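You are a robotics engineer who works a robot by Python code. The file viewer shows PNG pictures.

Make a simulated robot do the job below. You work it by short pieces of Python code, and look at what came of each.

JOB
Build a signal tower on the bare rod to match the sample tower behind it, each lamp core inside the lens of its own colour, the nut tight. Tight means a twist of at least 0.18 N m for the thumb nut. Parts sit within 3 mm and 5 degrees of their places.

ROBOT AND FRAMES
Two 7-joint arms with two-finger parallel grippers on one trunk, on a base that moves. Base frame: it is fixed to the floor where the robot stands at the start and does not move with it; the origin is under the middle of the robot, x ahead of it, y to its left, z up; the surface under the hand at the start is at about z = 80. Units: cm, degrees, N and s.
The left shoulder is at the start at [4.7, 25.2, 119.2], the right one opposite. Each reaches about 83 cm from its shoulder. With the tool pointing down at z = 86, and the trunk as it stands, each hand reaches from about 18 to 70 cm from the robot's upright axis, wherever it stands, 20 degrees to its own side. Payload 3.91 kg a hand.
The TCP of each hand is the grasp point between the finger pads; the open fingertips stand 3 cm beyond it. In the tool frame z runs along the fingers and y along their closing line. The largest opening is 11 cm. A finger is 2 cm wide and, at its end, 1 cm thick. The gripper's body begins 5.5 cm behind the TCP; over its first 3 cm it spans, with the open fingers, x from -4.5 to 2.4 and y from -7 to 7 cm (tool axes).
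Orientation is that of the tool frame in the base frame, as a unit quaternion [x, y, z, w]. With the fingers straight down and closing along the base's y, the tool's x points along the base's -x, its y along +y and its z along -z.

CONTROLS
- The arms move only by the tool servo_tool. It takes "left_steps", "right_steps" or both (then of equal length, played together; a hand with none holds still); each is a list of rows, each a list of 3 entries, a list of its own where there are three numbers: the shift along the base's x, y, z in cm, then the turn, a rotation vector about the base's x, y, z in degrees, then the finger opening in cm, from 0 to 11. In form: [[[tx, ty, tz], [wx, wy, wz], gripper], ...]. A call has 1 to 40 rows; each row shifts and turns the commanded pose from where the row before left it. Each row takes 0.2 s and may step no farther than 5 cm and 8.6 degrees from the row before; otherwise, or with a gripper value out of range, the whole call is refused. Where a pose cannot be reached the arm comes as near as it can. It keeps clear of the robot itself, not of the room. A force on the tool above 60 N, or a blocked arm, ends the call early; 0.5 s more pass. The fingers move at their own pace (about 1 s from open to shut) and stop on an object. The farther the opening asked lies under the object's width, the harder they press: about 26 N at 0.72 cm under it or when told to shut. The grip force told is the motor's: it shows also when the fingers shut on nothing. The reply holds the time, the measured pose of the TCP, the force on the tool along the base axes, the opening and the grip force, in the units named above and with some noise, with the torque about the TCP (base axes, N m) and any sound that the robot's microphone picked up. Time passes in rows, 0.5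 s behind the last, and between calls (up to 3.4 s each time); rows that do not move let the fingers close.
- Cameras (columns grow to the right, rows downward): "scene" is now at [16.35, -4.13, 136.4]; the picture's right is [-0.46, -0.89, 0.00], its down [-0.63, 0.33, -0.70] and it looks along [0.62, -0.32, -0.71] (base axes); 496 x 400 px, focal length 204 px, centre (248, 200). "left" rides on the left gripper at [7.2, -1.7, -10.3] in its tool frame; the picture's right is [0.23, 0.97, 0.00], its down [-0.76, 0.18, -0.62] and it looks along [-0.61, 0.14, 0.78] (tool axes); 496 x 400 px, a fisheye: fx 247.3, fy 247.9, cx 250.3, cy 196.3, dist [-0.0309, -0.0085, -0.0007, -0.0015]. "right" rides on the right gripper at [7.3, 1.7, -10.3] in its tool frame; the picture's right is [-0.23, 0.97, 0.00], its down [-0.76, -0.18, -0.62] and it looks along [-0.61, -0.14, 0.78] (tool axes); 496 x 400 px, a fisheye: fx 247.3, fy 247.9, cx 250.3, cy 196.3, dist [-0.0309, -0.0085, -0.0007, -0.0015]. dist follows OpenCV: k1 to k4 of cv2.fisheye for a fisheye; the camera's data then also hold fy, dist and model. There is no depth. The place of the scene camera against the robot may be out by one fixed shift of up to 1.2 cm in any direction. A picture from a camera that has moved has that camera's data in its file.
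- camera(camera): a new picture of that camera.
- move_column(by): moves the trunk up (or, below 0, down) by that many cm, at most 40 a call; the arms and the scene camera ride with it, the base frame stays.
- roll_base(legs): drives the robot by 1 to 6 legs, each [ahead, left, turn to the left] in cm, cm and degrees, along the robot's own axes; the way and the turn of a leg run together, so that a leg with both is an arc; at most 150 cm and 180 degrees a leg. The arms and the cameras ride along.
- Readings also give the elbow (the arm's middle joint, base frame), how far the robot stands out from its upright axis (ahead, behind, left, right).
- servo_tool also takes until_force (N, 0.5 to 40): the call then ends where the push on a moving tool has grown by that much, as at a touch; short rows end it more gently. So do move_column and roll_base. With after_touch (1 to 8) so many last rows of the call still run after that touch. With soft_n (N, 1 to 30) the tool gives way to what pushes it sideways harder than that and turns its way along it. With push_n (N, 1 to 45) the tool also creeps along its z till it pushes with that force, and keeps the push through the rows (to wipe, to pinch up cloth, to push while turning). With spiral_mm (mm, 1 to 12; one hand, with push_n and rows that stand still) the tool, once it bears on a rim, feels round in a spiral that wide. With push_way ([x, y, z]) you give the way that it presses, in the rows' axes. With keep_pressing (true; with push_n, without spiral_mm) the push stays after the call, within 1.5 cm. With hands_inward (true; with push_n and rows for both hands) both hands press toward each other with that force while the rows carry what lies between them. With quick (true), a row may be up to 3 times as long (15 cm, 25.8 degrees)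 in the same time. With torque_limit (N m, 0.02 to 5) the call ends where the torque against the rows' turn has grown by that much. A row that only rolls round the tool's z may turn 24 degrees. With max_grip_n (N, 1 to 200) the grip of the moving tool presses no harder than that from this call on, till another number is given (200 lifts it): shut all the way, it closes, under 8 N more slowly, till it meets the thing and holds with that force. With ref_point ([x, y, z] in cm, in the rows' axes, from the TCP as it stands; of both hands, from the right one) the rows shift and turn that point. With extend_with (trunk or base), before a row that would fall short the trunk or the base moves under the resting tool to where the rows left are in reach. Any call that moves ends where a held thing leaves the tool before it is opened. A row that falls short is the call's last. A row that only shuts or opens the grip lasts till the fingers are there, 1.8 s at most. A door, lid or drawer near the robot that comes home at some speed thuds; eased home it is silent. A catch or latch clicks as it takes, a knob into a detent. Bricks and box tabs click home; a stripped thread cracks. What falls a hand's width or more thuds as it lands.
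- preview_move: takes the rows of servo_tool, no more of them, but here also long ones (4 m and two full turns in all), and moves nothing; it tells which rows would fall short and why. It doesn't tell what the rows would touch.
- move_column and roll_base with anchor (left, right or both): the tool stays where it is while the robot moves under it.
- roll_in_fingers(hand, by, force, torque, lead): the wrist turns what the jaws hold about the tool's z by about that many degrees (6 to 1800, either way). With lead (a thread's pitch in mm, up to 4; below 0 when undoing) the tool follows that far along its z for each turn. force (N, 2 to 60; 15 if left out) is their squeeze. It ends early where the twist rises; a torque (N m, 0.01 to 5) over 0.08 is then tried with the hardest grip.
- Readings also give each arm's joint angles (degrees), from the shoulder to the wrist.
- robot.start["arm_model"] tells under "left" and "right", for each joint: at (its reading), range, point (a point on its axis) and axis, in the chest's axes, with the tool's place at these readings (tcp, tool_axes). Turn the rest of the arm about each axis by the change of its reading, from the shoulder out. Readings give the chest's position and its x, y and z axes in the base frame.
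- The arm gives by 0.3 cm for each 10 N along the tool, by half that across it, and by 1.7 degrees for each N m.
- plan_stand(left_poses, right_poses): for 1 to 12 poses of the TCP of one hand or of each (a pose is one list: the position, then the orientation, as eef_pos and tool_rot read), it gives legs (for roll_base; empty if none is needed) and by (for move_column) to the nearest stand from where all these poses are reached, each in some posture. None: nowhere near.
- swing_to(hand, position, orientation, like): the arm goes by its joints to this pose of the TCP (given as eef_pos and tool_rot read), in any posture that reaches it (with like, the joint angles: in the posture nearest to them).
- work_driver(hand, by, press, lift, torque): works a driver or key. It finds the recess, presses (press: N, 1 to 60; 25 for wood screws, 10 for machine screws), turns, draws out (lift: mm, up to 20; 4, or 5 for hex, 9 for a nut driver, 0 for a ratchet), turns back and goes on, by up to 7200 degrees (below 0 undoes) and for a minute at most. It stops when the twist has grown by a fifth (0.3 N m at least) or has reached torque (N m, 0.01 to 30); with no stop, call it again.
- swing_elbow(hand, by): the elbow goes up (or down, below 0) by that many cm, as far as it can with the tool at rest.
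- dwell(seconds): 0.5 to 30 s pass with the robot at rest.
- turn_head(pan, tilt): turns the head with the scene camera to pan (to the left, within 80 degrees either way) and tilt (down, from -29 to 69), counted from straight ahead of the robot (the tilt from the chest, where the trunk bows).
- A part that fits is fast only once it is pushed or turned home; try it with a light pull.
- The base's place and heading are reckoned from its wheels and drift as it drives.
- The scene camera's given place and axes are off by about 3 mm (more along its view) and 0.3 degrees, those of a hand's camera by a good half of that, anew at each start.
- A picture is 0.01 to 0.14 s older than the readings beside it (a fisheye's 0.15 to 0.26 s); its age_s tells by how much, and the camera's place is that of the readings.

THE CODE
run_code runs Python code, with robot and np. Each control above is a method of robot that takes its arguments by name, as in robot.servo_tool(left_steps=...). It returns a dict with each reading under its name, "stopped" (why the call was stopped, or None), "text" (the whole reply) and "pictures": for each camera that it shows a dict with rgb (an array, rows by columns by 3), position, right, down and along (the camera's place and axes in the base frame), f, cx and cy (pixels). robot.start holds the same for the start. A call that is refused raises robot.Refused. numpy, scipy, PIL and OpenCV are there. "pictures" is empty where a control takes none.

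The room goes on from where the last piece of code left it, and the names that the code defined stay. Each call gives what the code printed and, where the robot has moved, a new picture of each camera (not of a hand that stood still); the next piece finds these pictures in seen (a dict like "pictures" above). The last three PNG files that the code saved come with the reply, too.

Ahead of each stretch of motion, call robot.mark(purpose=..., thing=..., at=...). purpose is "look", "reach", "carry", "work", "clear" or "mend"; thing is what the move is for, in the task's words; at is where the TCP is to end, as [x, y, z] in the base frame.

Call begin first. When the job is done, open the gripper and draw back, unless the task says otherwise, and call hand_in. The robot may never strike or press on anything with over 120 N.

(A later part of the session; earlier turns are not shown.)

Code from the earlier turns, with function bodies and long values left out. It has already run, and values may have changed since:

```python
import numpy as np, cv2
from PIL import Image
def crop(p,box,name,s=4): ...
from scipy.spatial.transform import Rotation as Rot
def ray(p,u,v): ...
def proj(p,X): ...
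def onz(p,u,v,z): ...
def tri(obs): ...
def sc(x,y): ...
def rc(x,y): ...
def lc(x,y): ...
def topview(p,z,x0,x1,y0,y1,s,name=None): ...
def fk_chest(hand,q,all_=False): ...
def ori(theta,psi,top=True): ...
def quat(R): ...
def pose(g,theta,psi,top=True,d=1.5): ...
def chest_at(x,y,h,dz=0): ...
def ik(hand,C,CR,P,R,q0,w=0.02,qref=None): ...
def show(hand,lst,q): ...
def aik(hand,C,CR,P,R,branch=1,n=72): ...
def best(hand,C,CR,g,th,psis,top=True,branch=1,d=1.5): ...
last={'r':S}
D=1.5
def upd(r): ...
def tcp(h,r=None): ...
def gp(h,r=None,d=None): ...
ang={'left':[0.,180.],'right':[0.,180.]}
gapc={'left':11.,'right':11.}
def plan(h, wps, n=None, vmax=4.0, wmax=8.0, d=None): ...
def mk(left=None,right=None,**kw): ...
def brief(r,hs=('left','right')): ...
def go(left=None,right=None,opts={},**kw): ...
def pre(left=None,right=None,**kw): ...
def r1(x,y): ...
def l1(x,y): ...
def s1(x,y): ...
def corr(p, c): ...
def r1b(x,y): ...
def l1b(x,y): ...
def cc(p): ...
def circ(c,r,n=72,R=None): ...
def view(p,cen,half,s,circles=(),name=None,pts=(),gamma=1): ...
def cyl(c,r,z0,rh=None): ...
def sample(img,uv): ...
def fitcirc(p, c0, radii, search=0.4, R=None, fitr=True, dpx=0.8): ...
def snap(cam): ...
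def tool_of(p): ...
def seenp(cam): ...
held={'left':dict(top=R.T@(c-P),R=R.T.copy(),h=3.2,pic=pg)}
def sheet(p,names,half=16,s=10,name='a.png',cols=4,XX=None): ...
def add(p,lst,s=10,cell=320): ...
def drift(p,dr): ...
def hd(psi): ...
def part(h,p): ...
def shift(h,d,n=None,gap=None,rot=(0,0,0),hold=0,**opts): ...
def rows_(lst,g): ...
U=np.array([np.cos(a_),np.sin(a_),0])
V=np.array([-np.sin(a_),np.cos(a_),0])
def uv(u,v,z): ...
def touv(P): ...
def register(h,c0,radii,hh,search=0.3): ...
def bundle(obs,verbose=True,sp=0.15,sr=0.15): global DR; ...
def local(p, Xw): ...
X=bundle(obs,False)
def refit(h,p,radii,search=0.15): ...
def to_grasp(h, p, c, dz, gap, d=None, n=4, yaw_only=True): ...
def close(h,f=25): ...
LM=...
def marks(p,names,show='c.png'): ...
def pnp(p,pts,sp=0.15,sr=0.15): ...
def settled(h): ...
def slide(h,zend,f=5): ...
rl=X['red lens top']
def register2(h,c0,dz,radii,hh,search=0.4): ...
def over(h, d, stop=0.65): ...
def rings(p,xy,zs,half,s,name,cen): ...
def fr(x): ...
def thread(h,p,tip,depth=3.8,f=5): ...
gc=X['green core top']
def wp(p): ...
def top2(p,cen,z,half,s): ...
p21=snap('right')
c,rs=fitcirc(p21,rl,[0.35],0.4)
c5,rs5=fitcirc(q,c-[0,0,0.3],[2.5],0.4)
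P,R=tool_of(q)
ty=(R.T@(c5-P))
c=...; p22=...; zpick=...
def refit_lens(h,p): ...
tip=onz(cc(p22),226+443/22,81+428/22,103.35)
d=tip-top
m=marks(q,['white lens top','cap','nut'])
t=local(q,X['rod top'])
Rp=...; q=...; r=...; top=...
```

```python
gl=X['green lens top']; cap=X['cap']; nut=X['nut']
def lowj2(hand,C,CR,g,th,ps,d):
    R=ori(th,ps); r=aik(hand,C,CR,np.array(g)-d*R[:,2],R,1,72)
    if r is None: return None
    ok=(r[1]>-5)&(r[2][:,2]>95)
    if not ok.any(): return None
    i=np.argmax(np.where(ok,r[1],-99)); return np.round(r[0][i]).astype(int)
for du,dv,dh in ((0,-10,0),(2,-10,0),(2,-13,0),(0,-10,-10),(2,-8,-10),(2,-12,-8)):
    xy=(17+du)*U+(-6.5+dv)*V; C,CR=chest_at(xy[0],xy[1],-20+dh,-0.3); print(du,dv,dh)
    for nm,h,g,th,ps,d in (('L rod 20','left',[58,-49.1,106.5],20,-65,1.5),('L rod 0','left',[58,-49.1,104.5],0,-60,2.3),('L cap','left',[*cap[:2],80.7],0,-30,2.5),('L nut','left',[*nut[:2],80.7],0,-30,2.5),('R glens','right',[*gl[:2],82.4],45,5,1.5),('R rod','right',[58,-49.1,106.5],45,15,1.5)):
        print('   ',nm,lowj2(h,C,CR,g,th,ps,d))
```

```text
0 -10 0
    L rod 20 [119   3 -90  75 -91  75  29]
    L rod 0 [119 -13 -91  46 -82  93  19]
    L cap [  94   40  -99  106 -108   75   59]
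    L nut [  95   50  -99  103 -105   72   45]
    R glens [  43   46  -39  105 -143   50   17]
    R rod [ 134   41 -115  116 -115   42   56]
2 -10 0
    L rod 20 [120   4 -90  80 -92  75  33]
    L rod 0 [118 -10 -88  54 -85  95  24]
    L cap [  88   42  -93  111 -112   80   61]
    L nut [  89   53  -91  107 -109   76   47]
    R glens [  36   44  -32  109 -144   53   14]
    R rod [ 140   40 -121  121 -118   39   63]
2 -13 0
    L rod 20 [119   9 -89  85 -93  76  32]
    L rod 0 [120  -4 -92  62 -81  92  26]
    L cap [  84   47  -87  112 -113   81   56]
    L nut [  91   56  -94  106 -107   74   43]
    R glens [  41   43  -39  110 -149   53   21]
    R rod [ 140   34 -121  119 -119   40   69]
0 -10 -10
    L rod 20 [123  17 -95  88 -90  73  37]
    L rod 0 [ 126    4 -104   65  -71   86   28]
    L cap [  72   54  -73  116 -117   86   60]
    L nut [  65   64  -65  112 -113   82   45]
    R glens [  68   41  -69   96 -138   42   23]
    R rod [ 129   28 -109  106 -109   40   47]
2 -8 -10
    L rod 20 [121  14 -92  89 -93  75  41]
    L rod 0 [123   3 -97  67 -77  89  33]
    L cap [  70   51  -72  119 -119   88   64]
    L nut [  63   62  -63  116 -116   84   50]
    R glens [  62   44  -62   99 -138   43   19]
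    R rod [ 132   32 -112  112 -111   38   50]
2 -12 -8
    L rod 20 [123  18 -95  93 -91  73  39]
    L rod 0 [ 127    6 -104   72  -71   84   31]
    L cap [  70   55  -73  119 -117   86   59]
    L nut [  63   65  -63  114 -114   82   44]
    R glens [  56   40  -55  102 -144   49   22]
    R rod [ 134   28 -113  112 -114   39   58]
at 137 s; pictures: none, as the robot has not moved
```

```python
g0=gp('right'); zt=tcp('right')[1][:,2]
robot.mark(purpose='clear',thing='red lens',at=[float(a) for a in uv(61,-31.7,100)])
r=upd(robot.servo_tool(right_steps=[[[0,0,0],[0,0,0],6.4]])); gapc['right']=6.4
r=go(right=[[*(g0-5*zt),45,24,6.6],[*uv(62,-31.5,99.5),45,20,7]],vmax=3)
p23=settled('left'); c,rs=fitcirc(p23,gc,[0.9,0.36],0.5); print(c,rs,c-gc)
def top3(p,cen,z,half,s):
    q=cc(p); us=np.arange(half,-half,-1/s); A,B=np.meshgrid(us,us,indexing='ij')
    Pw=np.array([cen[0],cen[1],z])+A[...,None]*U+B[...,None]*V; m=proj(q,Pw).astype(np.float32)-0.5
    im=cv2.remap(np.ascontiguousarray(p['rgb']),m[...,0],m[...,1],cv2.INTER_CUBIC); im=(255*(im/255)**0.7).astype(np.uint8)
    for i in range(-half,half+1,1):
        for j in range(-half,half+1,1): cv2.circle(im,(int((half-j)*s),int((half-i)*s)),3 if i==0 and j==0 else 1,(255,0,255),-1)
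    return im
Image.fromarray(top3(p23,c,83.6,6,70)).save('a.png')
```

```text
stopped: None t 139.2
right gp [ 46.96 -51.33  99.41] tilt 44.9 yaw 20.3 roll 0.0 F [0.6, 0.1, -0.8] T [-0.01, -0.02, 0.01] gap 6.98 0.1 q [ -9 131   3 133   0  -9 -73] el [13.93, -65.16, 136.04]
["right joints allow a turn about the tool's z of: [330.0, -160.0]"]
[58.61 11.82 83.32] [0.9  0.36] [0.17 0.02 0.  ]
at 140 s; pictures: scene, right, a.png
```

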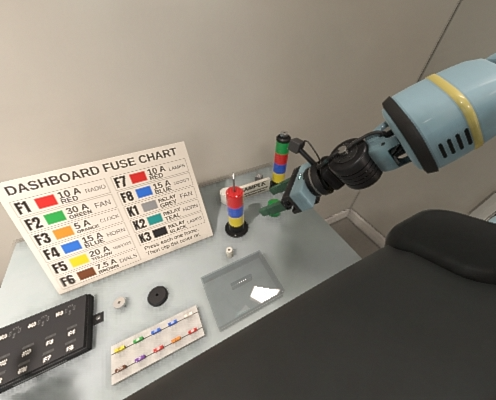

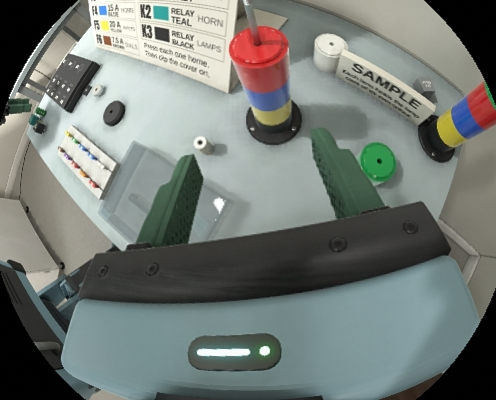

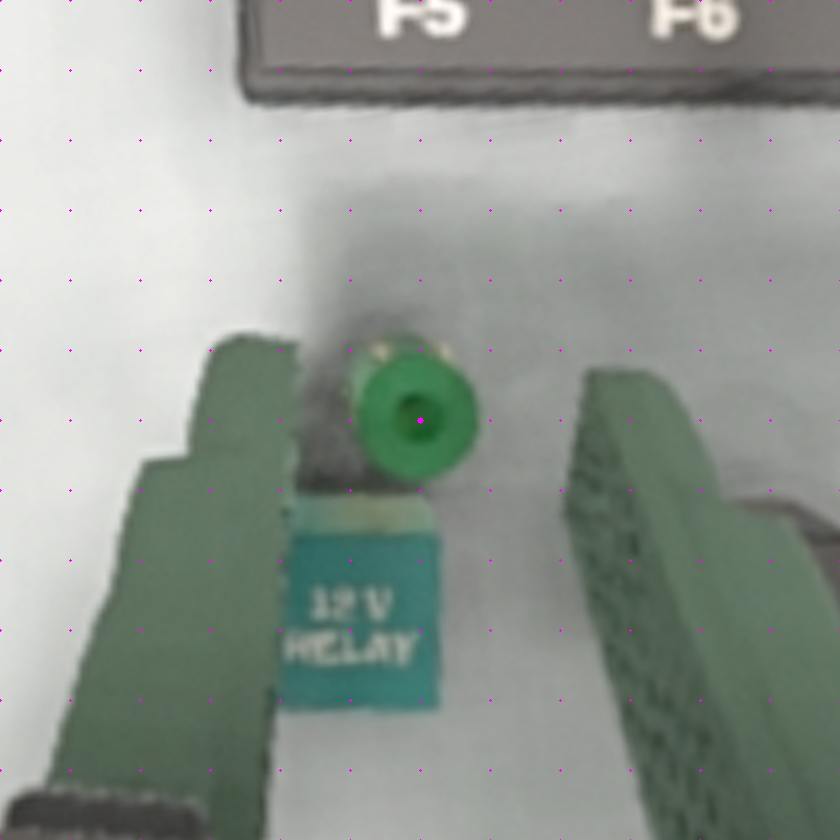

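```python
robot.mark(purpose='reach',thing='green lamp core',at=[58.4,12.0,84.0])
P,R=tool_of(p23); d=c+0.25*U-[0,0,0.72]-(P+D*R[:,2]); print(d)
r=upd(robot.servo_tool(left_steps=rows_([[d[0],d[1],-0.6]]+[[0,0,(d[2]+0.6)*k] for k in (0.25,0.25,0.25,0.15,0.1)],3.0),until_force=4)); gapc['left']=3.0; brief(r,['left'])
q=settled('left'); c2,rs=fitcirc(q,c,[0.9,0.36],0.4); P,R=tool_of(q); print(c2,rs,R.T@(c2-P),touv(P+D*R[:,2]-c2))
Image.fromarray(top3(q,c2,83.6,6,70)).save('a.png')
```

```text
[ 0.3  -0.26 -5.4 ]
stopped: None t 142.4
left gp [58.9  11.66 82.62] tilt 19.9 yaw -25.8 roll 0.1 F [0.5, -0.8, 0.1] T [0.01, 0.03, -0.01] gap 3.01 0.0 q [ 116   87 -131  133 -135   51   56] el [42.16, 40.01, 116.48]
["left joints allow a turn about the tool's z of: [230.0, -110.0]"]
[58.69 11.85 83.32] [0.92 0.37] [0.06 0.1  0.6 ] [ 0.26  0.07 -0.86]
at 143 s; pictures: scene, left, a.png
```

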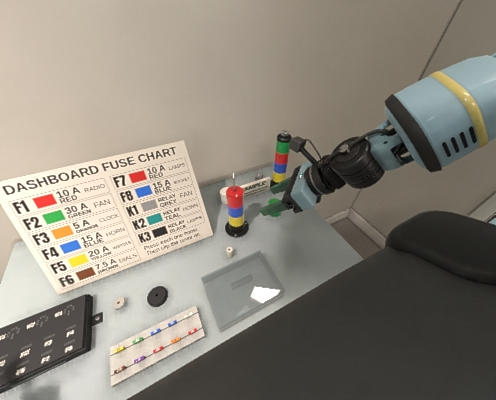

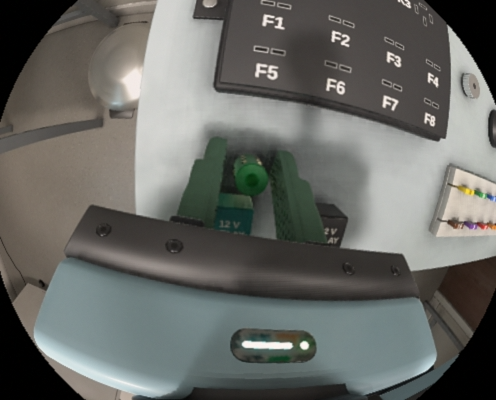

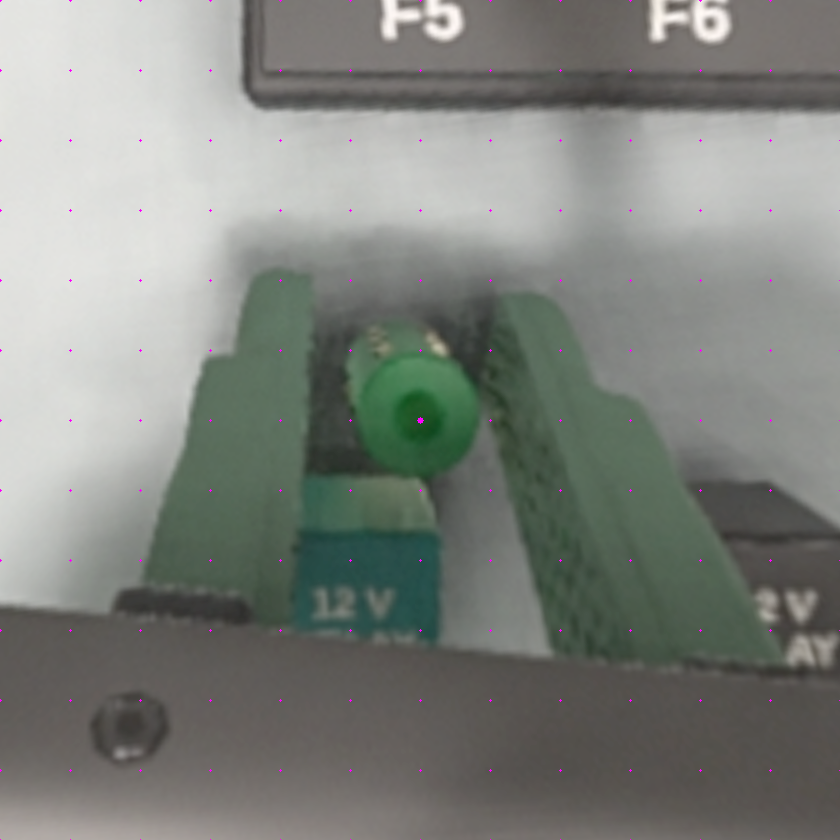

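```python
close('left')
c=register2('left',c2,0,[0.9,0.36],3.2); zpick=gp('left')[2]
view(held['left']['pic'],c,35,12,cyl(c,0.9,c[2]-3.2,0.36),'b.png');
if 1.5<last['r']['left_finger_gap']<1.9:
    robot.mark(purpose='carry',thing='green lamp core',at=[57.8,-48.6,101])
    g0=gp('left')
    r=go(left=[[g0[0]+0.1,g0[1],87.5,20,-26,0],[*uv(61,14,103),20,-42,0]])
    if not r['stopped']:
        r=upd(robot.roll_base(legs=[[1,-10,-10]])); brief(r); print(r['robot x, y, heading'])
        ang['left'][1]-=10; ang['right'][1]-=10
        g=X['rod top']-2.6*hd(-65); g[2]=106.7
        pre(left=[[*g,20,-65,0],[58,-49.1,106.5,20,-65,0],[58,-49.1,99.3,20,-65,0]])
```

```text
stopped: None t 143.6
left gp [58.89 11.66 82.57] tilt 19.9 yaw -25.8 roll 0.1 F [0.2, 0.3, 0.6] T [-0.02, 0.01, 0.0] gap 1.68 26.7 q [ 116   87 -131  133 -136   51   56] el [42.16, 40.01, 116.48]
["left joints allow a turn about the tool's z of: [230.0, -110.0]"]
top [58.77 11.94 83.32] [0.91 0.36] in tool [ 0.08 -0.02  0.6 ]
b.png origin 214 144 scale 12
stopped: None t 146.6
left gp [ 62.    -8.51 103.  ] tilt 20.2 yaw -42.4 roll 0.2 F [-0.3, -0.4, -0.2] T [0.01, 0.01, 0.01] gap 1.68 25.8 q [ 128   55 -102  128  -97   72   53] el [55.02, 27.04, 124.08]
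["left joints allow a turn about the tool's z of: [220.0, -120.0]"]
stopped: None t 148.0
left gp [ 58.29 -26.57 103.05] tilt 20.1 yaw -52.2 roll -0.1 F [1.1, -0.6, 0.0] T [0.06, -0.03, 0.02] gap 1.68 26.0 q [ 128   55 -102  128  -98   73   53] el [57.66, 9.62, 124.58]
right gp [ 36.18 -66.2   99.33] tilt 45.0 yaw 10.5 roll -0.1 F [-0.3, 0.4, -0.7] T [0.06, -0.01, 0.01] gap 6.98 0.1 q [-10 131   4 133   0  -9 -73] el [1.26, -74.49, 136.07]
[9.77, -21.9, -29.7]
10 rows
every row is in reach
at 148 s; pictures: scene, right, left, b.png
```

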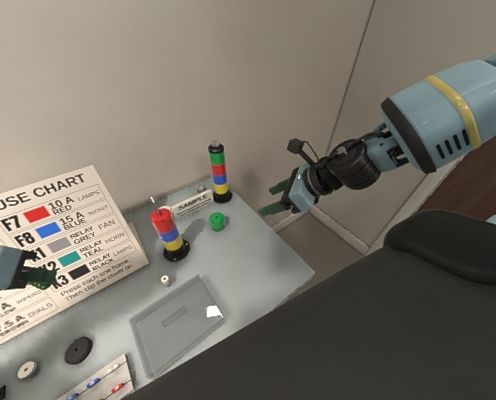

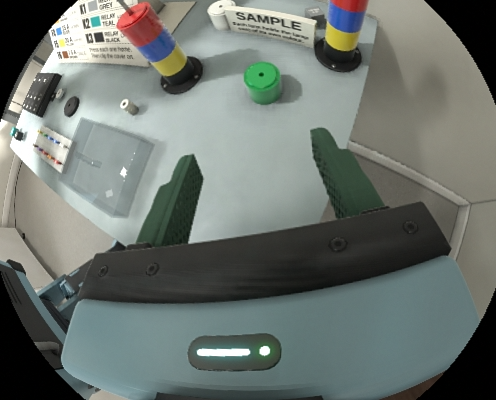

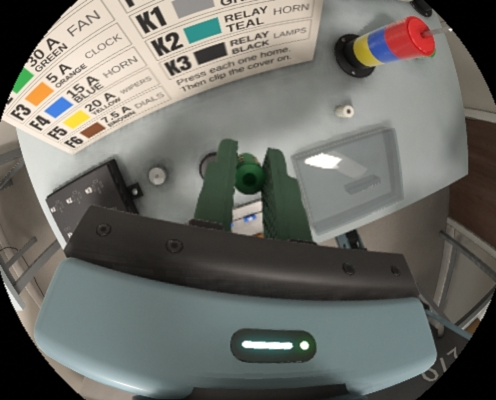

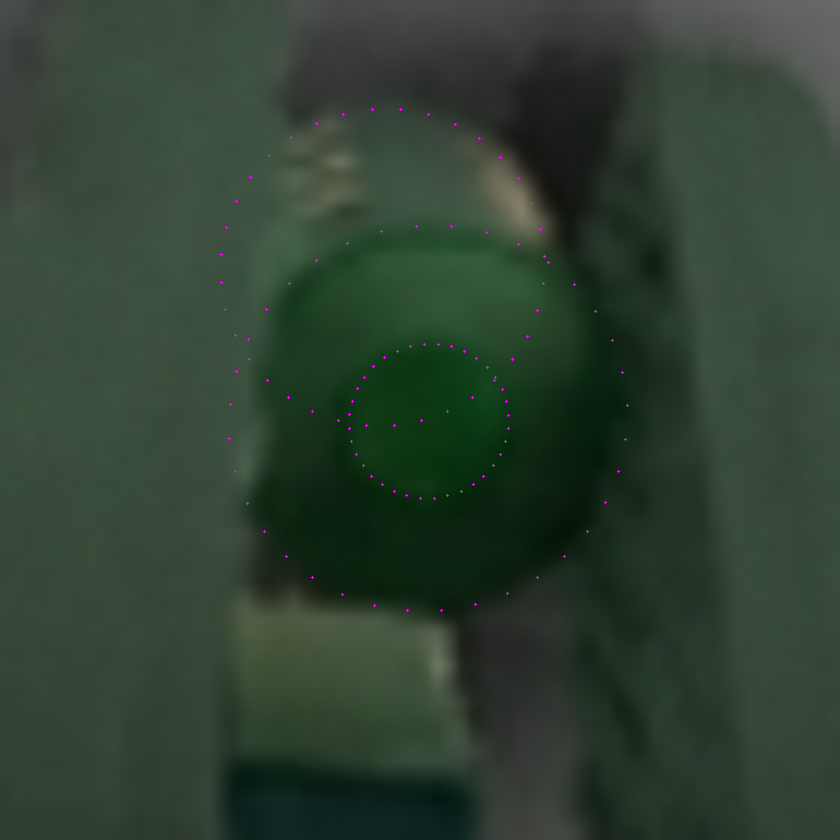

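```python
upd(robot.dwell(seconds=0.5)); pl,pr=snap('left'),snap('right')
X['tower hole']=np.r_[X['rod top'][:2],96.9]
def marks(p,names,show='c.png',search=0.5):
    out={};ims=[]
    for k in names:
        c,rs=fitcirc(p,X[k],LM[k],search,fitr=False); out[k]=proj(cc(p),c); print(k,c-X[k])
        ims.append(view(p,X[k],14,10,[(c,LM[k][0])],pts=[X[k]]))
    if show: Image.fromarray(np.hstack(ims)).save(show)
    return out
LM['white core top']=[0.36,0.9]; LM['nut']=[0.25,1.3]
ml=marks(pl,['nut','white core top'],'a.png',0.9); mr=marks(pr,['green lens top','white lens top','white core top','cap'],'b.png',0.9)
```

```text
nut [ 0.01 -0.21  0.  ]
white core top [-0.11 -0.22  0.  ]
green lens top [-0.21 -0.46  0.  ]
white lens top [-0.27 -0.47  0.  ]
white core top [-0.16 -0.38  0.  ]
cap [-0.05 -0.49  0.  ]
at 148 s; pictures: scene, a.png, b.png
```

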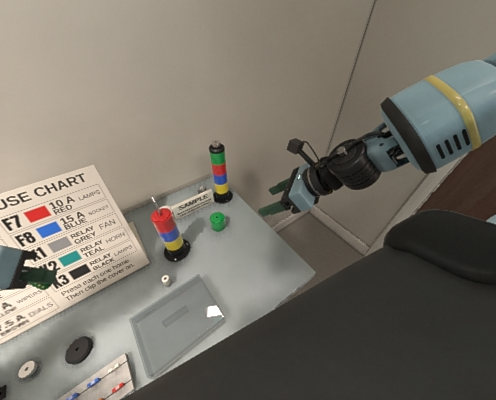

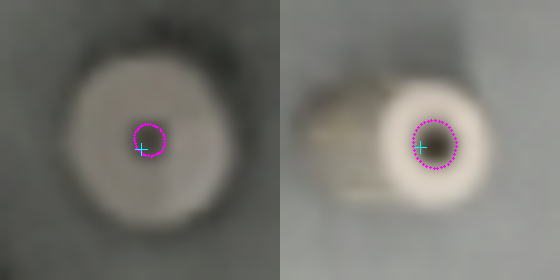

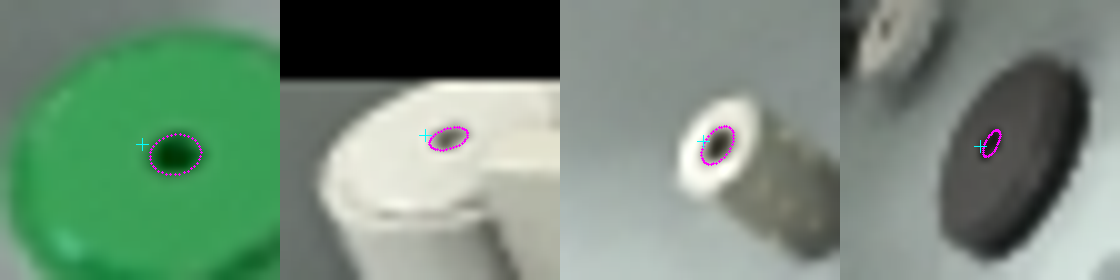

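```python
Rz=Rot.from_euler('z',-0.2,degrees=True).as_matrix(); o=np.array([52.2,-40.4,0])
for k in X: X[k]=o+Rz@(X[k]-o)+[-0.12,-0.30,0]
X['rod top'][2]=103.32
g=X['rod top']-2.4*hd(-65); g[2]=106.7
r=go(left=[[*(g+[-0.5,7,0]),20,-61,0],[*g,20,-65,0]],vmax=3.5)
p24=settled('left'); top,bot,Rp=refit('left',p24,[0.9,0.36],0.1); print(bot,Rp[:,2])
m=marks(p24,['white lens top','green lens top']); pnp(p24,m); t=local(p24,X['rod top']); print(t)
view(p24,(t+top)/2,36,13,[(t,0.22),(t-[0,0,1.8],0.3),(top,0.9),(top,0.36),(bot,0.9),([t[0],t[1],96.9],0.35),([t[0],t[1],96.6],2.5)],'a.png',gamma=0.7);
```

```text
stopped: None t 150.6
left gp [ 57.   -47.21 106.69] tilt 20.2 yaw -65.2 roll -0.1 F [-0.1, -0.2, -0.8] T [-0.02, 0.03, 0.0] gap 1.68 25.9 q [126  20 -97  95 -90  72  41] el [58.26, -10.44, 126.7]
["left joints allow a turn about the tool's z of: [210.0, -130.0]"]
part moved [-0.03  0.   -0.  ] [0.87 0.38]
[ 56.96 -46.9  104.22] [-0.01  0.01  1.  ]
white lens top [0.1 0.4 0. ]
green lens top [0.26 0.35 0.  ]
pnp [ 0.25 -0.05 -0.14  0.07  0.07  0.15] res [-0.   -0.32  0.13  0.21]
[ 57.99 -49.13 103.18]
a.png origin 215 115 scale 13
at 151 s; pictures: scene, left, c.png, a.png
```

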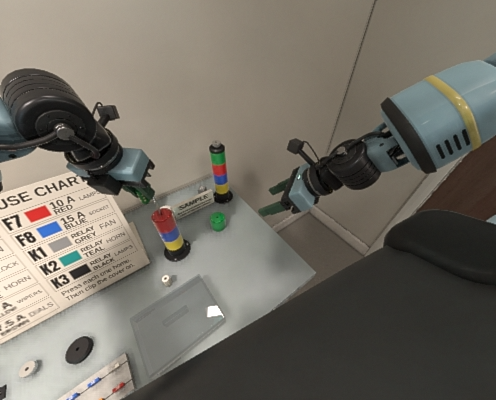

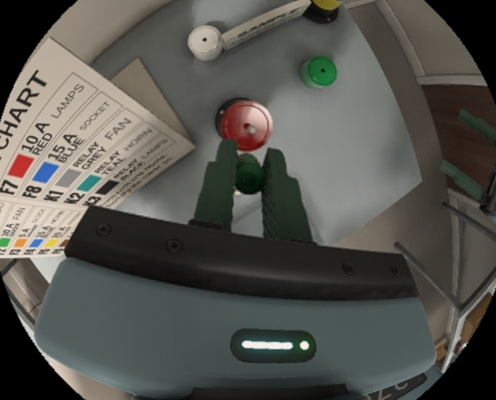

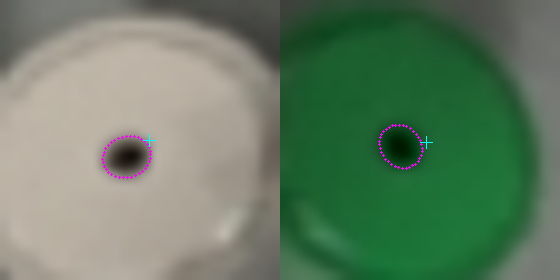

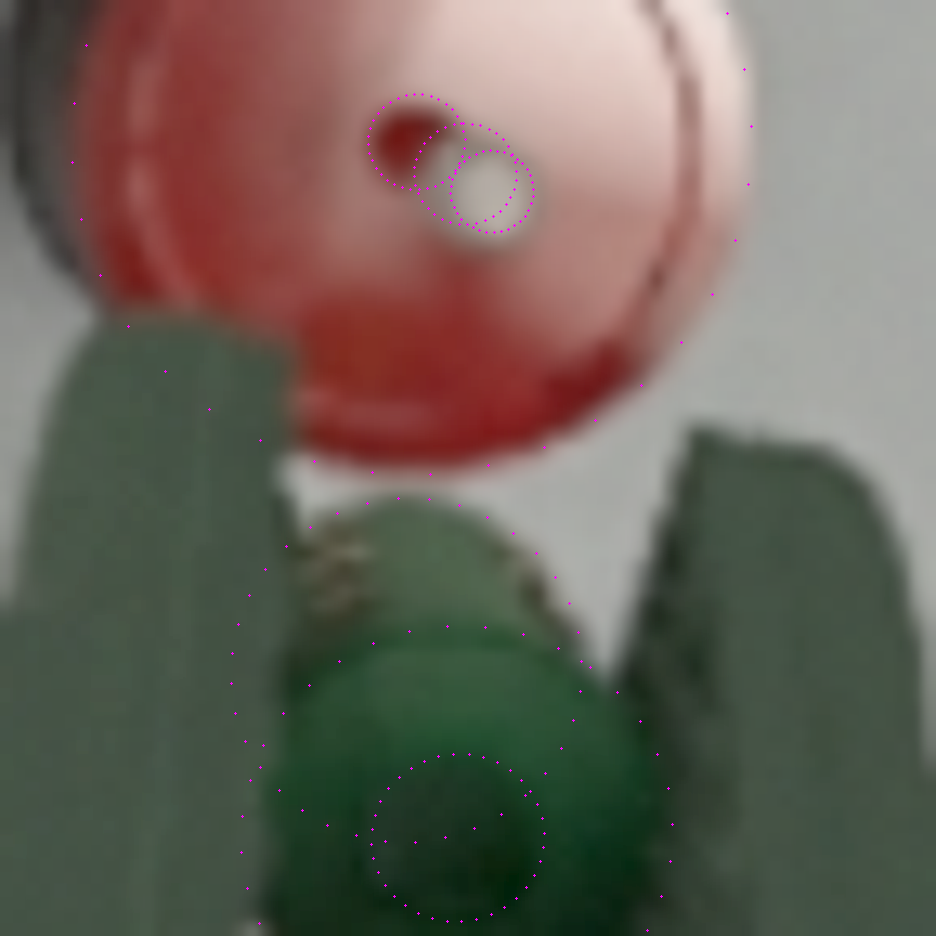

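```python
tip=onz(cc(p24),215+488/13,115+196/13,103.25)+[-0.015,0,0]; print(tip)
r=thread('left',p24,tip)
if not r['stopped']: r=slide('left',zpick+16.9)
```

```text
[ 57.99 -49.1  103.25]
across [ 1.03 -2.19 -0.97]
stopped: None t 152.1
left gp [ 57.91 -49.29 106.53] tilt 20.2 yaw -65.2 roll -0.1 F [0.1, 0.6, 0.2] T [0.02, -0.03, 0.0] gap 1.68 25.3 q [125  17 -97  88 -89  72  38] el [57.86, -12.31, 126.11]
["left joints allow a turn about the tool's z of: [210.0, -130.0]"]
stopped: None t 155.7
left gp [ 57.99 -49.32 102.02] tilt 20.3 yaw -65.2 roll 0.0 F [-0.4, -0.4, 0.4] T [-0.01, -0.01, -0.01] gap 1.68 25.9 q [121  17 -99  90 -93  68  40] el [58.47, -12.56, 123.83]
["left joints allow a turn about the tool's z of: [210.0, -130.0]"]
bottom - tip [-0.14 -0.11 -3.47]
a.png origin 220 149 scale 14
stopped: stopped in row 11 (left hand): the force on the tool changed by as much as was asked; the commanded pose now lies on the row's line, as far along as the tool got t 158.7
left gp [ 58.01 -49.39  99.34] tilt 20.2 yaw -65.3 roll -0.1 F [0.6, 0.4, -0.5] T [0.02, 0.02, 0.01] gap 1.68 26.1 q [ 119   17 -100   90  -96   66   41] el [58.45, -12.62, 122.78]
["left joints allow a turn about the tool's z of: [210.0, -130.0]", "stopped in row 11 (left hand): the force on the tool changed by as much as was asked; the commanded pose now lies on the row's line, as far along as the tool got"]
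height against expected: -0.13
at 159 s; pictures: scene, left, a.png
```

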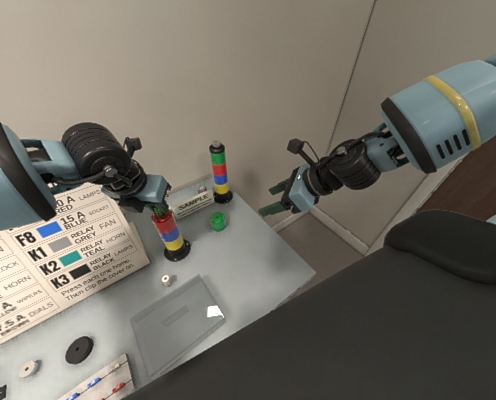

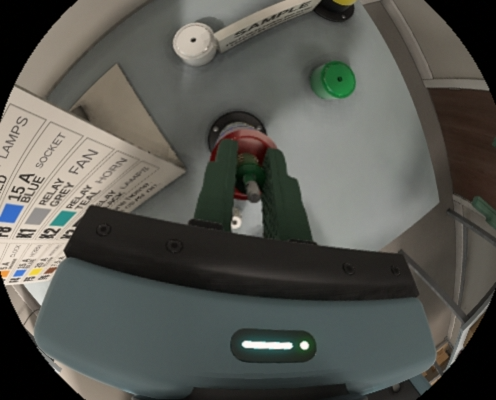

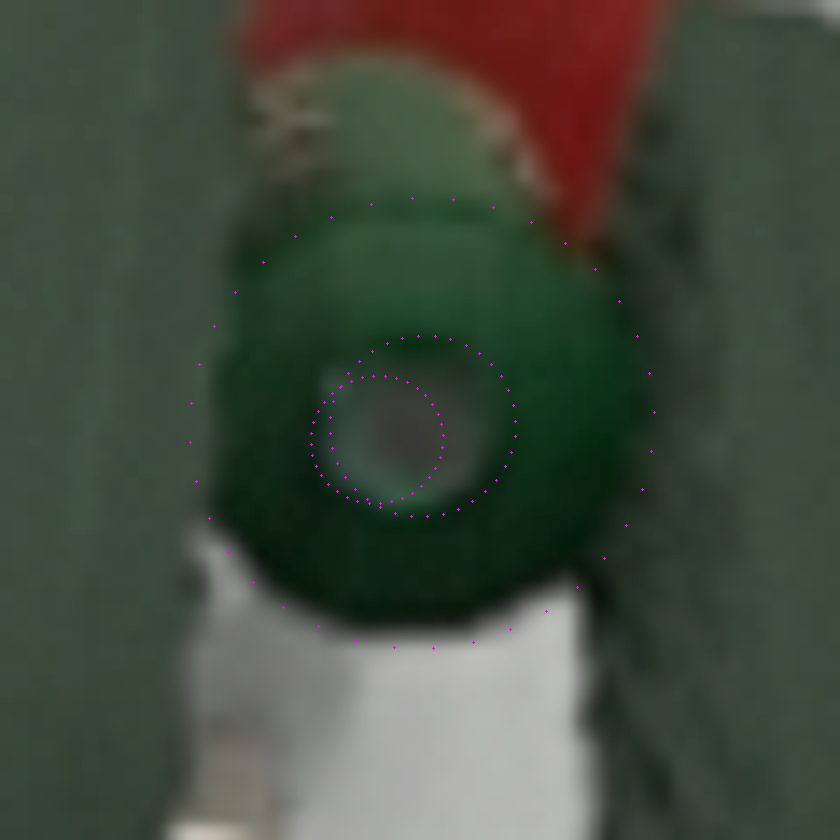

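```python
gl=X['green lens top']; cap=X['cap']; nut=X['nut']
g0=gp('left'); zt=tcp('left')[1][:,2]
LW=[[*(g0-[0,0,0]+[-0.9,2.2,6.0]),20,-65,4],[57,-33,103,8,-45,6],[cap[0],cap[1],88,0,-25,7]]
pre(left=LW+[[cap[0],cap[1],81.75,0,-25,7]])
RW=[[*(gl-5*hd(8)+[0,0,6]),45,8,7],[gl[0],gl[1],86,45,8,6.8]]
pre(right=RW+[[gl[0],gl[1],82.35,45,8,6.8],[gl[0]-1,gl[1],92,45,8,6.8],[52,-51,106.4,45,20,6.8],[58,-49.3,106.4,45,20,6.8],[58,-49.3,99,45,20,6.8]])
robot.mark(purpose='clear',thing='green lamp core',at=[float(cap[0]),float(cap[1]),89.5])
r=upd(robot.servo_tool(left_steps=[[[0,0,0],[0,0,0],3.4]])); gapc['left']=3.4
r=go(left=LW)
robot.mark(purpose='reach',thing='green lens',at=[52.1,-63.9,83.4])
r=go(right=RW,vmax=3)
p25=settled('right'); c,rs=fitcirc(p25,gl-[0,0,0.3],[2.5],0.5); c=c+[0,0,0.34]; print(c,rs,c-gl)
```

```text
15 rows
every row is in reach
21 rows
right hand would fall short: row 18, 20 (row 18: joint 1, 2 at its end (1 is at the shoulder); short by 1.2 cm and 0.0 degrees; another posture of the arm reaches the last pose; with extend_with the robot looks for a place from which the rows are in reach)
stopped: None t 162.3
left gp [ 57.15 -20.06  88.05] tilt 0.1 yaw -24.5 roll -0.1 F [-0.2, 1.1, 0.4] T [-0.02, 0.01, -0.03] gap 6.91 0.0 q [ 113   54 -112  121 -100   72   74] el [58.52, 9.02, 118.78]
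["left joints allow a turn about the tool's z of: [240.0, -100.0]"]
stopped: None t 164.5
right gp [ 53.06 -63.54  86.12] tilt 44.9 yaw 8.0 roll 0.1 F [0.8, 0.5, -0.4] T [-0.02, -0.03, 0.02] gap 6.87 0.1 q [-58 147  40 100  14 -17 -84] el [18.47, -74.77, 121.68]
["right joints allow a turn about the tool's z of: [280.0, -90.0]"]
[ 53.14 -63.59  84.48] [2.49] [0.02 0.09 0.04]
at 165 s; pictures: scene, right, left
```

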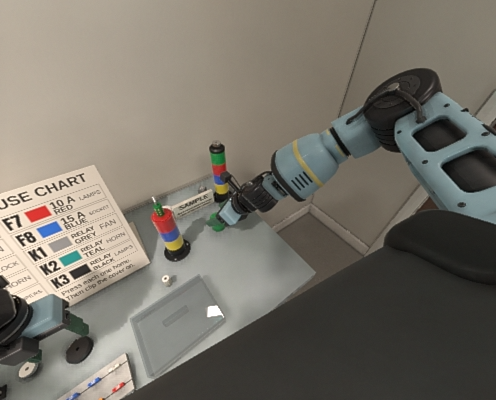

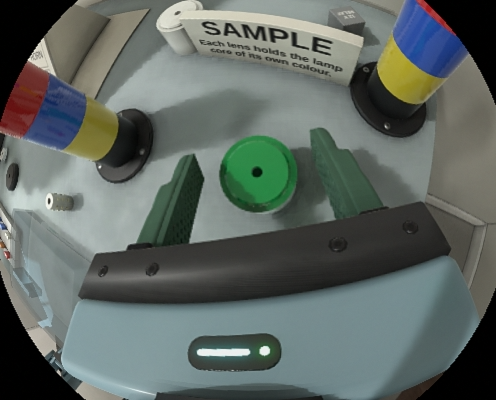

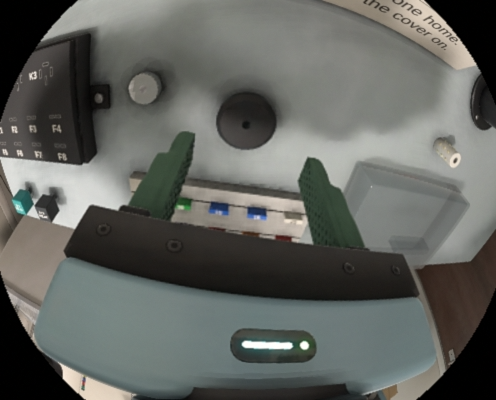

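```python
tip=X['rod top']
for ps in (30,40,50,60):
    g=tip-6*hd(ps); print(ps)
    pre(right=[[gl[0],gl[1],82.35,45,8,6.8],[gl[0],gl[1],89,45,12,6.8],[g[0],g[1],106.4,45,ps,6.8],[tip[0],tip[1],106.4,45,ps,6.8],[tip[0],tip[1],98.7,45,ps,6.8]])
Cn=np.array(last['r']['chest position']); CRn=np.array(last['r']['chest axes']).T
for g,ps in (([gl[0],gl[1],86],8),([tip[0],tip[1],106.4],30),([tip[0],tip[1],106.4],50)):
    R=ori(45,ps); q,m,el=aik('right',Cn,CRn,np.array(g)-D*R[:,2],R,1,24); print(g,ps)
    for i in np.where((el[:,2]>100))[0]: print('  ',np.round(q[i]),np.round(el[i]))
```

```text
30
15 rows
right hand would fall short: row 12, 14 (row 12: joint 1, 2 at its end (1 is at the shoulder); short by 0.4 cm and 0.0 degrees; another posture of the arm reaches the last pose; with extend_with the robot looks for a place from which the rows are in reach)
40
15 rows
right hand would fall short: row 7, 8, 9, 15 (row 7: joint 7 at its end (1 is at the shoulder); short by 2.6 cm and 4.0 degrees; another posture of the arm reaches the last pose; with extend_with the robot looks for a place from which the rows are in reach)
50
17 rows
right hand would fall short: row 7, 8, 9, 10, 11, 16, 17 (row 7: joint 2 at its end (1 is at the shoulder); short by 3.1 cm and 6.0 degrees; another posture of the arm reaches the last pose; with extend_with the robot looks for a place from which the rows are in reach)
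60
19 rows
right hand would fall short: row 7, 8, 9, 10, 11, 12, 18, 19 (row 7: joint 2 at its end (1 is at the shoulder); short by 1.6 cm and 3.0 degrees; another posture of the arm reaches the last pose; with extend_with the robot looks for a place from which the rows are in reach)
[np.float64(53.11764411533073), np.float64(-63.68263988689932), 86] 8
   [ 135.   -1. -179.  100.  133.   34. -167.] [ 29. -61. 130.]
   [ 134.   10. -168.  100.  138.   25.  176.] [ 26. -66. 129.]
   [ 130.   21. -157.  100.  154.   19.  150.] [ 23. -70. 127.]
   [ 124.   31. -144.  100. -177.   16.  110.] [ 20. -74. 123.]
   [ 115.   39. -129.  100. -150.   20.   72.] [ 16. -76. 119.]
   [ 102.   44. -110.  100. -137.   27.   48.] [ 13. -77. 114.]
   [  87.   46.  -89.  100. -132.   35.   32.] [ 11. -76. 109.]
   [  72.   44.  -68.  100. -132.   44.   19.] [  9. -74. 103.]
   [ 72. -47.  69. 100. 162.  85. -91.] [ 30. -36. 104.]
   [  88.  -49.   91.  100.  154.   80. -102.] [ 33. -37. 109.]
   [ 104.  -47.  113.  100.  147.   75. -112.] [ 34. -39. 115.]
   [ 117.  -41.  132.  100.  142.   68. -123.] [ 35. -42. 120.]
   [ 126.  -32.  148.  100.  137.   60. -133.] [ 35. -46. 124.]
   [ 131.  -22.  160.  100.  133.   51. -143.] [ 34. -51. 127.]
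   [ 134.  -12.  171.  100.  132.   43. -154.] [ 32. -56. 129.]
[np.float64(57.8493794682541), np.float64(-49.386464942538566), 106.4] 30
   [ 161.   -3. -161.  102.   76.   22. -115.] [ 23. -55. 143.]
   [ 157.    7. -151.  102.   48.   11.  -95.] [ 22. -61. 141.]
   [ 150.   17. -140.  102.  -32.    9.  -23.] [ 21. -66. 138.]
   [ 142.   24. -127.  102.  -71.   19.    8.] [ 20. -70. 133.]
   [ 131.   30. -112.  102.  -86.   31.   14.] [ 20. -72. 128.]
   [118.  32. -95. 102. -94.  43.  14.] [ 20. -74. 122.]
   [ 105.   32.  -78.  102. -102.   55.   12.] [ 20. -74. 116.]
   [  93.   28.  -62.  102. -109.   67.    8.] [ 21. -72. 110.]
   [  82.   22.  -48.  102. -116.   78.    3.] [ 22. -69. 105.]
   [  75.   13.  -36.  102. -125.   88.   -3.] [ 23. -65. 101.]
   [ 65. -40.  16. 102. 175. 115. -57.] [ 30. -38. 102.]
   [ 71. -51.  30. 102. 160. 112. -70.] [ 30. -34. 107.]
   [ 84. -59.  50. 102. 148. 107. -81.] [ 31. -31. 112.]
   [106. -64.  79. 102. 136. 100. -91.] [ 31. -30. 118.]
   [131. -63. 112. 102. 127.  91. -99.] [ 31. -30. 124.]
   [ 149.  -56.  138.  102.  118.   80. -106.] [ 30. -31. 129.]
   [ 159.  -47.  156.  102.  111.   69. -111.] [ 29. -34. 135.]
   [ 164.  -36.  169.  102.  104.   58. -115.] [ 28. -39. 139.]
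   [ 165.  -25.  179.  102.   96.   46. -118.] [ 26. -44. 141.]
   [ 164.  -14. -171.  102.   88.   34. -118.] [ 25. -49. 143.]
[np.float64(57.8493794682541), np.float64(-49.386464942538566), 106.4] 50
   [ 157.   -3. -165.   91.   56.   41. -111.] [ 25. -56. 140.]
   [ 153.    7. -154.   91.   36.   33.  -99.] [ 24. -61. 139.]
   [ 147.   15. -142.   91.    8.   28.  -78.] [ 22. -66. 136.]
   [ 140.   23. -129.   91.  -22.   30.  -55.] [ 21. -69. 132.]
   [ 130.   28. -114.   91.  -46.   36.  -38.] [ 21. -72. 128.]
   [119.  31. -97.  91. -64.  45. -29.] [ 20. -73. 122.]
   [107.  31. -80.  91. -77.  56. -24.] [ 21. -73. 117.]
   [ 95.  27. -64.  91. -88.  67. -22.] [ 21. -72. 112.]
   [ 86.  22. -49.  91. -98.  78. -23.] [ 22. -69. 107.]
   [  79.   14.  -36.   91. -108.   89.  -25.] [ 24. -66. 103.]
   [  73.    5.  -24.   91. -118.   99.  -30.] [ 25. -61. 101.]
   [  69.  -25.    9.   91. -158.  121.  -56.] [ 30. -46. 101.]
   [  72.  -35.   21.   91. -175.  124.  -68.] [ 31. -42. 104.]
   [ 79. -44.  36.  91. 167. 123. -82.] [ 32. -38. 108.]
   [ 90. -52.  55.  91. 151. 119. -94.] [ 33. -35. 112.]
   [ 106.  -56.   79.   91.  137.  112. -104.] [ 33. -34. 117.]
   [ 124.  -55.  105.   91.  124.  104. -111.] [ 33. -34. 123.]
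   [ 139.  -51.  128.   91.  113.   94. -117.] [ 32. -35. 128.]
   [ 150.  -43.  147.   91.  103.   84. -120.] [ 31. -38. 133.]
   [ 155.  -34.  161.   91.   93.   73. -122.] [ 30. -42. 137.]
   [ 158.  -24.  173.   91.   83.   62. -121.] [ 28. -46. 139.]
   [ 158.  -13. -176.   91.   71.   51. -118.] [ 27. -51. 141.]
at 165 s; pictures: scene
```

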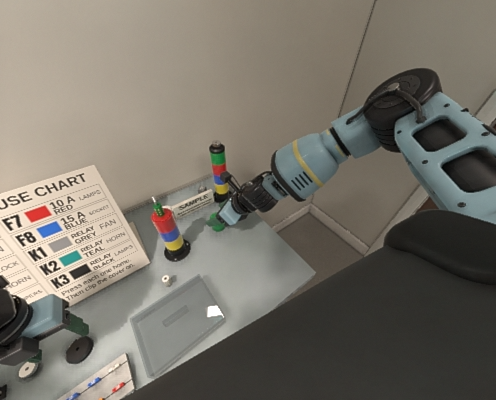

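```python
def flipmargin(g,th,ps):
    R=ori(th,ps); q,m,el=aik('right',Cn,CRn,np.array(g)-D*R[:,2],R,1,180)
    mm=np.minimum(q[:,1]-33,q[:,0]-114); return round(float(mm.max()),1)
for th in (45,52,58,64):
    print(th,'pick',[flipmargin([gl[0],gl[1],82.35],th,ps) for ps in (-5,8,20,30)],'top',[flipmargin([tip[0],tip[1],106.4],th,ps) for ps in (15,25,35,45,55)],'seat',[flipmargin([tip[0],tip[1],98.9],th,ps) for ps in (15,25,35,45,55)])
for th,ps in ((55,20),(55,28),(58,25),(60,20)):
    g=tip-6*hd(ps); print(th,ps)
    pre(right=[[gl[0],gl[1],82.35,th,8,6.8],[gl[0]-1,gl[1],89,th,10,6.8],[g[0],g[1],106.4,th,ps,6.8],[tip[0],tip[1],106.4,th,ps,6.8],[tip[0],tip[1],98.5,th,ps,6.8]],vmax=2.5)
```

```text
45 pick [-1.1, 0.3, 0.4, -0.1] top [-2.1, -0.7, -0.4, -1.2, -3.0] seat [-3.0, -1.8, -1.3, -2.2, -3.8]
52 pick [-1.5, 0.1, 0.4, -0.3] top [0.4, 1.9, 2.2, 1.4, -0.6] seat [-1.2, 0.1, 0.2, -0.4, -2.1]
58 pick [-2.6, -0.9, -0.4, -1.0] top [1.9, 3.4, 3.7, 2.8, 0.7] seat [-0.7, 0.9, 1.2, 0.4, -1.6]
64 pick [-4.1, -2.4, -2.0, -2.6] top [2.9, 4.5, 4.6, 3.8, 1.7] seat [-0.5, 1.1, 1.6, 0.6, -1.4]
55 20
25 rows
every row is in reach
55 28
25 rows
every row is in reach
58 25
25 rows
right hand would fall short: row 3 (row 3: joint 1, 2 at its end (1 is at the shoulder); short by 0.4 cm and 1.0 degrees; another posture of the arm reaches the last pose; with extend_with the robot looks for a place from which the rows are in reach)
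60 20
26 rows
right hand would fall short: row 3 (row 3: joint 1, 2 at its end (1 is at the shoulder); short by 0.3 cm and 1.0 degrees; another posture of the arm reaches the last pose; with extend_with the robot looks for a place from which the rows are in reach)
at 165 s; pictures: scene
```

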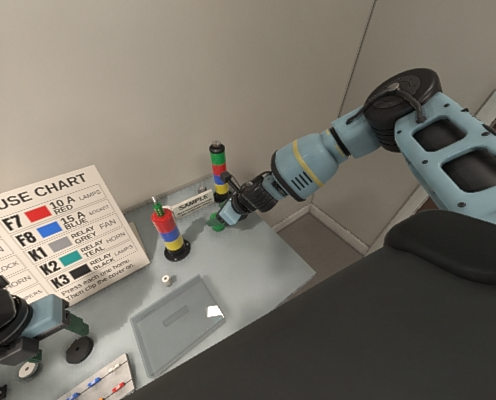

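```python
C_now=Cn.copy(); fw=hd(-29.7)
for nm,dC in (('now',[0,0,0]),('down4',[0,0,-4]),('down8',[0,0,-8]),('fwd3',3*fw),('fwd5',5*fw),('fwd3 down4',3*fw+[0,0,-4])):
    Cn=C_now+dC
    for th in (45,52):
        print(nm,th,'pick',[flipmargin([gl[0],gl[1],82.35],th,ps) for ps in (8,20)],'top',[flipmargin([tip[0],tip[1],106.4],th,ps) for ps in (25,35)],'seat',[flipmargin([tip[0],tip[1],98.9],th,ps) for ps in (25,35)])
    print('   left',lowj2('left',Cn,CRn,[tip[0],tip[1],104.5],0,-50,2.3),lowj2('left',Cn,CRn,[cap[0],cap[1],80.7],0,-25,2.5))
Cn=C_now
```

```text
now 45 pick [0.3, 0.4] top [-0.7, -0.4] seat [-1.8, -1.3]
now 52 pick [0.1, 0.4] top [1.9, 2.2] seat [0.1, 0.2]
   left [ 127    4 -103   66  -71   86   39] [  72   53  -73  117 -117   86   65]
down4 45 pick [3.8, 3.9] top [-0.9, -0.7] seat [-0.9, -0.5]
down4 52 pick [3.9, 4.1] top [2.0, 2.4] seat [1.3, 1.5]
   left [ 132    3 -106   64  -65   87   37] [  77   55  -72  120 -112   90   67]
down8 45 pick [7.0, 7.1] top [-1.5, -1.3] seat [-0.7, -0.4]
down8 52 pick [7.3, 7.5] top [1.6, 1.9] seat [2.0, 2.3]
   left [ 137    1 -108   60  -59   89   34] [  82   56  -72  122 -107   93   69]
fwd3 45 pick [1.8, 2.7] top [1.1, 1.9] seat [-0.2, 0.6]
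fwd3 52 pick [1.0, 2.0] top [3.7, 4.3] seat [1.4, 1.8]
   left [ 128    7 -103   76  -71   84   45] [  62   54  -64  122 -121   91   66]
fwd5 45 pick [2.3, 3.4] top [2.2, 3.1] seat [0.7, 1.4]
fwd5 52 pick [2.0, 2.7] top [4.4, 5.5] seat [2.3, 3.1]
   left [ 129    9 -103   81  -71   83   49] [  52   53  -55  126 -125   95   66]
fwd3 down4 45 pick [5.6, 6.3] top [1.0, 1.6] seat [0.8, 1.5]
fwd3 down4 52 pick [5.2, 6.3] top [3.9, 4.6] seat [2.8, 3.4]
   left [ 134    6 -106   73  -64   85   43] [  66   55  -63  126 -116   95   68]
at 165 s; pictures: none, as the robot has not moved
```

```python
r=upd(robot.move_column(by=-3.2)); brief(r); print(r['chest position'],r['chest axes'])
p26=settled('right'); c,rs=fitcirc(p26,c-[0,0,0.3],[2.5],0.5); c=c+[0,0,0.3]; P,R=tool_of(p26); gcam=P+D*R[:,2]; print(c,rs,gcam)
tgt=gp('right')+(c-[0,0,2.1]-gcam); print(tgt)
g=tip-6*hd(28)
pre(right=[[*tgt,56,10,6.4],[tgt[0]-1,tgt[1],89,56,12,6.8],[g[0],g[1],106.4,56,28,6.8],[tip[0],tip[1],106.4,56,28,6.8],[tip[0],tip[1],98.3,56,28,6.8]],vmax=2.5)
```

```text
stopped: None t 166.0
left gp [ 57.16 -19.91  84.92] tilt 0.2 yaw -24.7 roll -0.1 F [0.3, -0.3, -0.3] T [0.05, 0.01, 0.03] gap 6.91 0.0 q [  84   56  -72  124 -109   92   70] el [56.91, 10.84, 105.17]
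right gp [ 53.24 -63.43  83.02] tilt 44.9 yaw 8.2 roll 0.0 F [0.8, 0.3, 1.4] T [-0.02, 0.01, 0.07] gap 6.87 0.0 q [-52 147  38 103  10 -18 -80] el [19.19, -75.15, 119.38]
[13.78, -23.62, 116.21] [[0.784, -0.4509, -0.4266], [0.4986, 0.8668, 0.0], [0.3698, -0.2127, 0.9044]]
[ 53.13 -63.6   84.48] [2.5] [ 53.15 -63.71  83.04]
[ 53.2  -63.3   82.32]
25 rows
every row is in reach
at 167 s; pictures: scene, right, left
```

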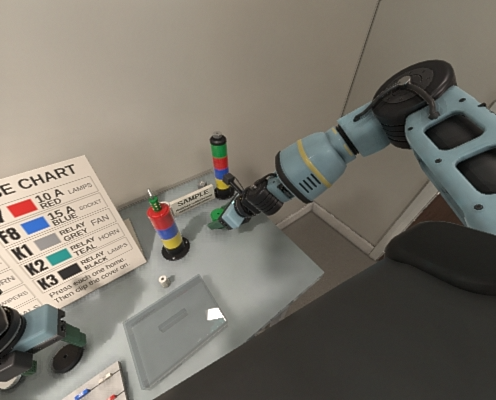

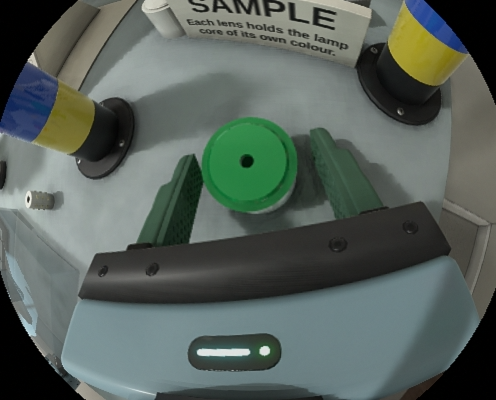

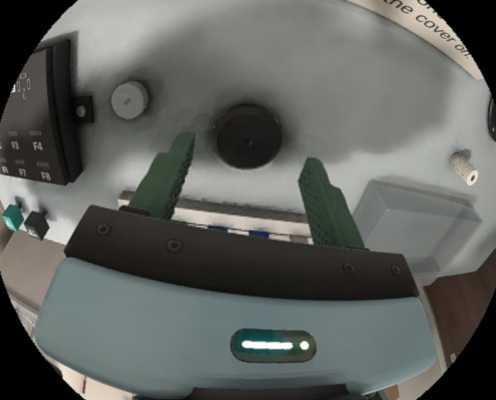

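```python
r=go(right=[[*tgt,56,10,6.4]],vmax=2,wmax=5)
q=settled('right'); c5,rs5=fitcirc(q,c-[0,0,0.3],[2.5],0.4); P,R=tool_of(q); ty=(R.T@(c5-P)); print(ty,rs5,c5-(P+D*R[:,2]))
if abs(ty[1])<0.3 and not r['stopped']:
    close('right'); c=register2('right',c5+[0,0,0.3],0.3,[2.5],4.5); zpick=gp('right')[2]
    if 4.6<last['r']['right_finger_gap']<5.1:
        robot.mark(purpose='carry',thing='green lens',at=[56.8,-50,99.8])
        g0=gp('right'); g=X['rod top']-7.5*hd(28); g[2]=106.5
        r=go(right=[[g0[0]-0.3,g0[1],88,56,11,0],[g[0]-0.5,g[1]-3,102,56,24,0],[*g,56,28,0]],vmax=3.5)
        p27=settled('right'); top,bot,Rp=refit_lens('right',p27); print(bot,Rp[:,2])
        m=marks(p27,['white lens top','white core top'][:1]); pnp(p27,m); t=local(p27,X['rod top']); print(t)
        view(p27,t,20,22,[(t,0.22),(t-[0,0,1.8],0.3),(t-[0,0,3.2],0.9)],'a.png');
```

```text
stopped: None t 167.4
right gp [ 53.13 -63.51  82.18] tilt 56.2 yaw 10.0 roll -0.1 F [-0.6, 0.2, -0.5] T [0.02, -0.05, -0.02] gap 6.41 0.1 q [-67 137  53 103 -13 -20 -74] el [14.49, -77.25, 112.24]
["right joints allow a turn about the tool's z of: [240.0, -130.0]"]
[ 1.53 -0.03  0.58] [2.52] [0.08 0.04 1.78]
stopped: None t 168.8
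right gp [ 53.12 -63.54  82.18] tilt 56.1 yaw 10.0 roll -0.3 F [-0.2, -0.6, 0.0] T [-0.02, -0.02, 0.03] gap 4.8 25.5 q [-67 137  53 103 -13 -20 -74] el [14.49, -77.25, 112.24]
["right joints allow a turn about the tool's z of: [240.0, -130.0]"]
top [ 53.26 -63.67  84.48] [2.52] in tool [1.77 0.02 0.41]
stopped: None t 171.8
right gp [ 51.12 -52.7  106.49] tilt 56.1 yaw 27.5 roll 0.2 F [-0.6, 0.3, -0.5] T [0.0, -0.01, -0.03] gap 4.8 25.9 q [-18 146  37 122   8  -4 -71] el [12.62, -71.7, 134.64]
["right joints allow a turn about the tool's z of: [330.0, -130.0]"]
lens [-0.01  0.   -0.  ] [2.52]
[ 51.23 -52.84 104.21] [0.   0.01 1.  ]
white lens top [-0.05  0.15  0.  ]
pnp [ 0.09  0.   -0.03  0.01  0.07  0.02] res [ 0.08 -0.01]
[ 57.82 -49.27 103.31]
a.png origin 227 80 scale 22
at 172 s; pictures: scene, right, c.png, a.png
```

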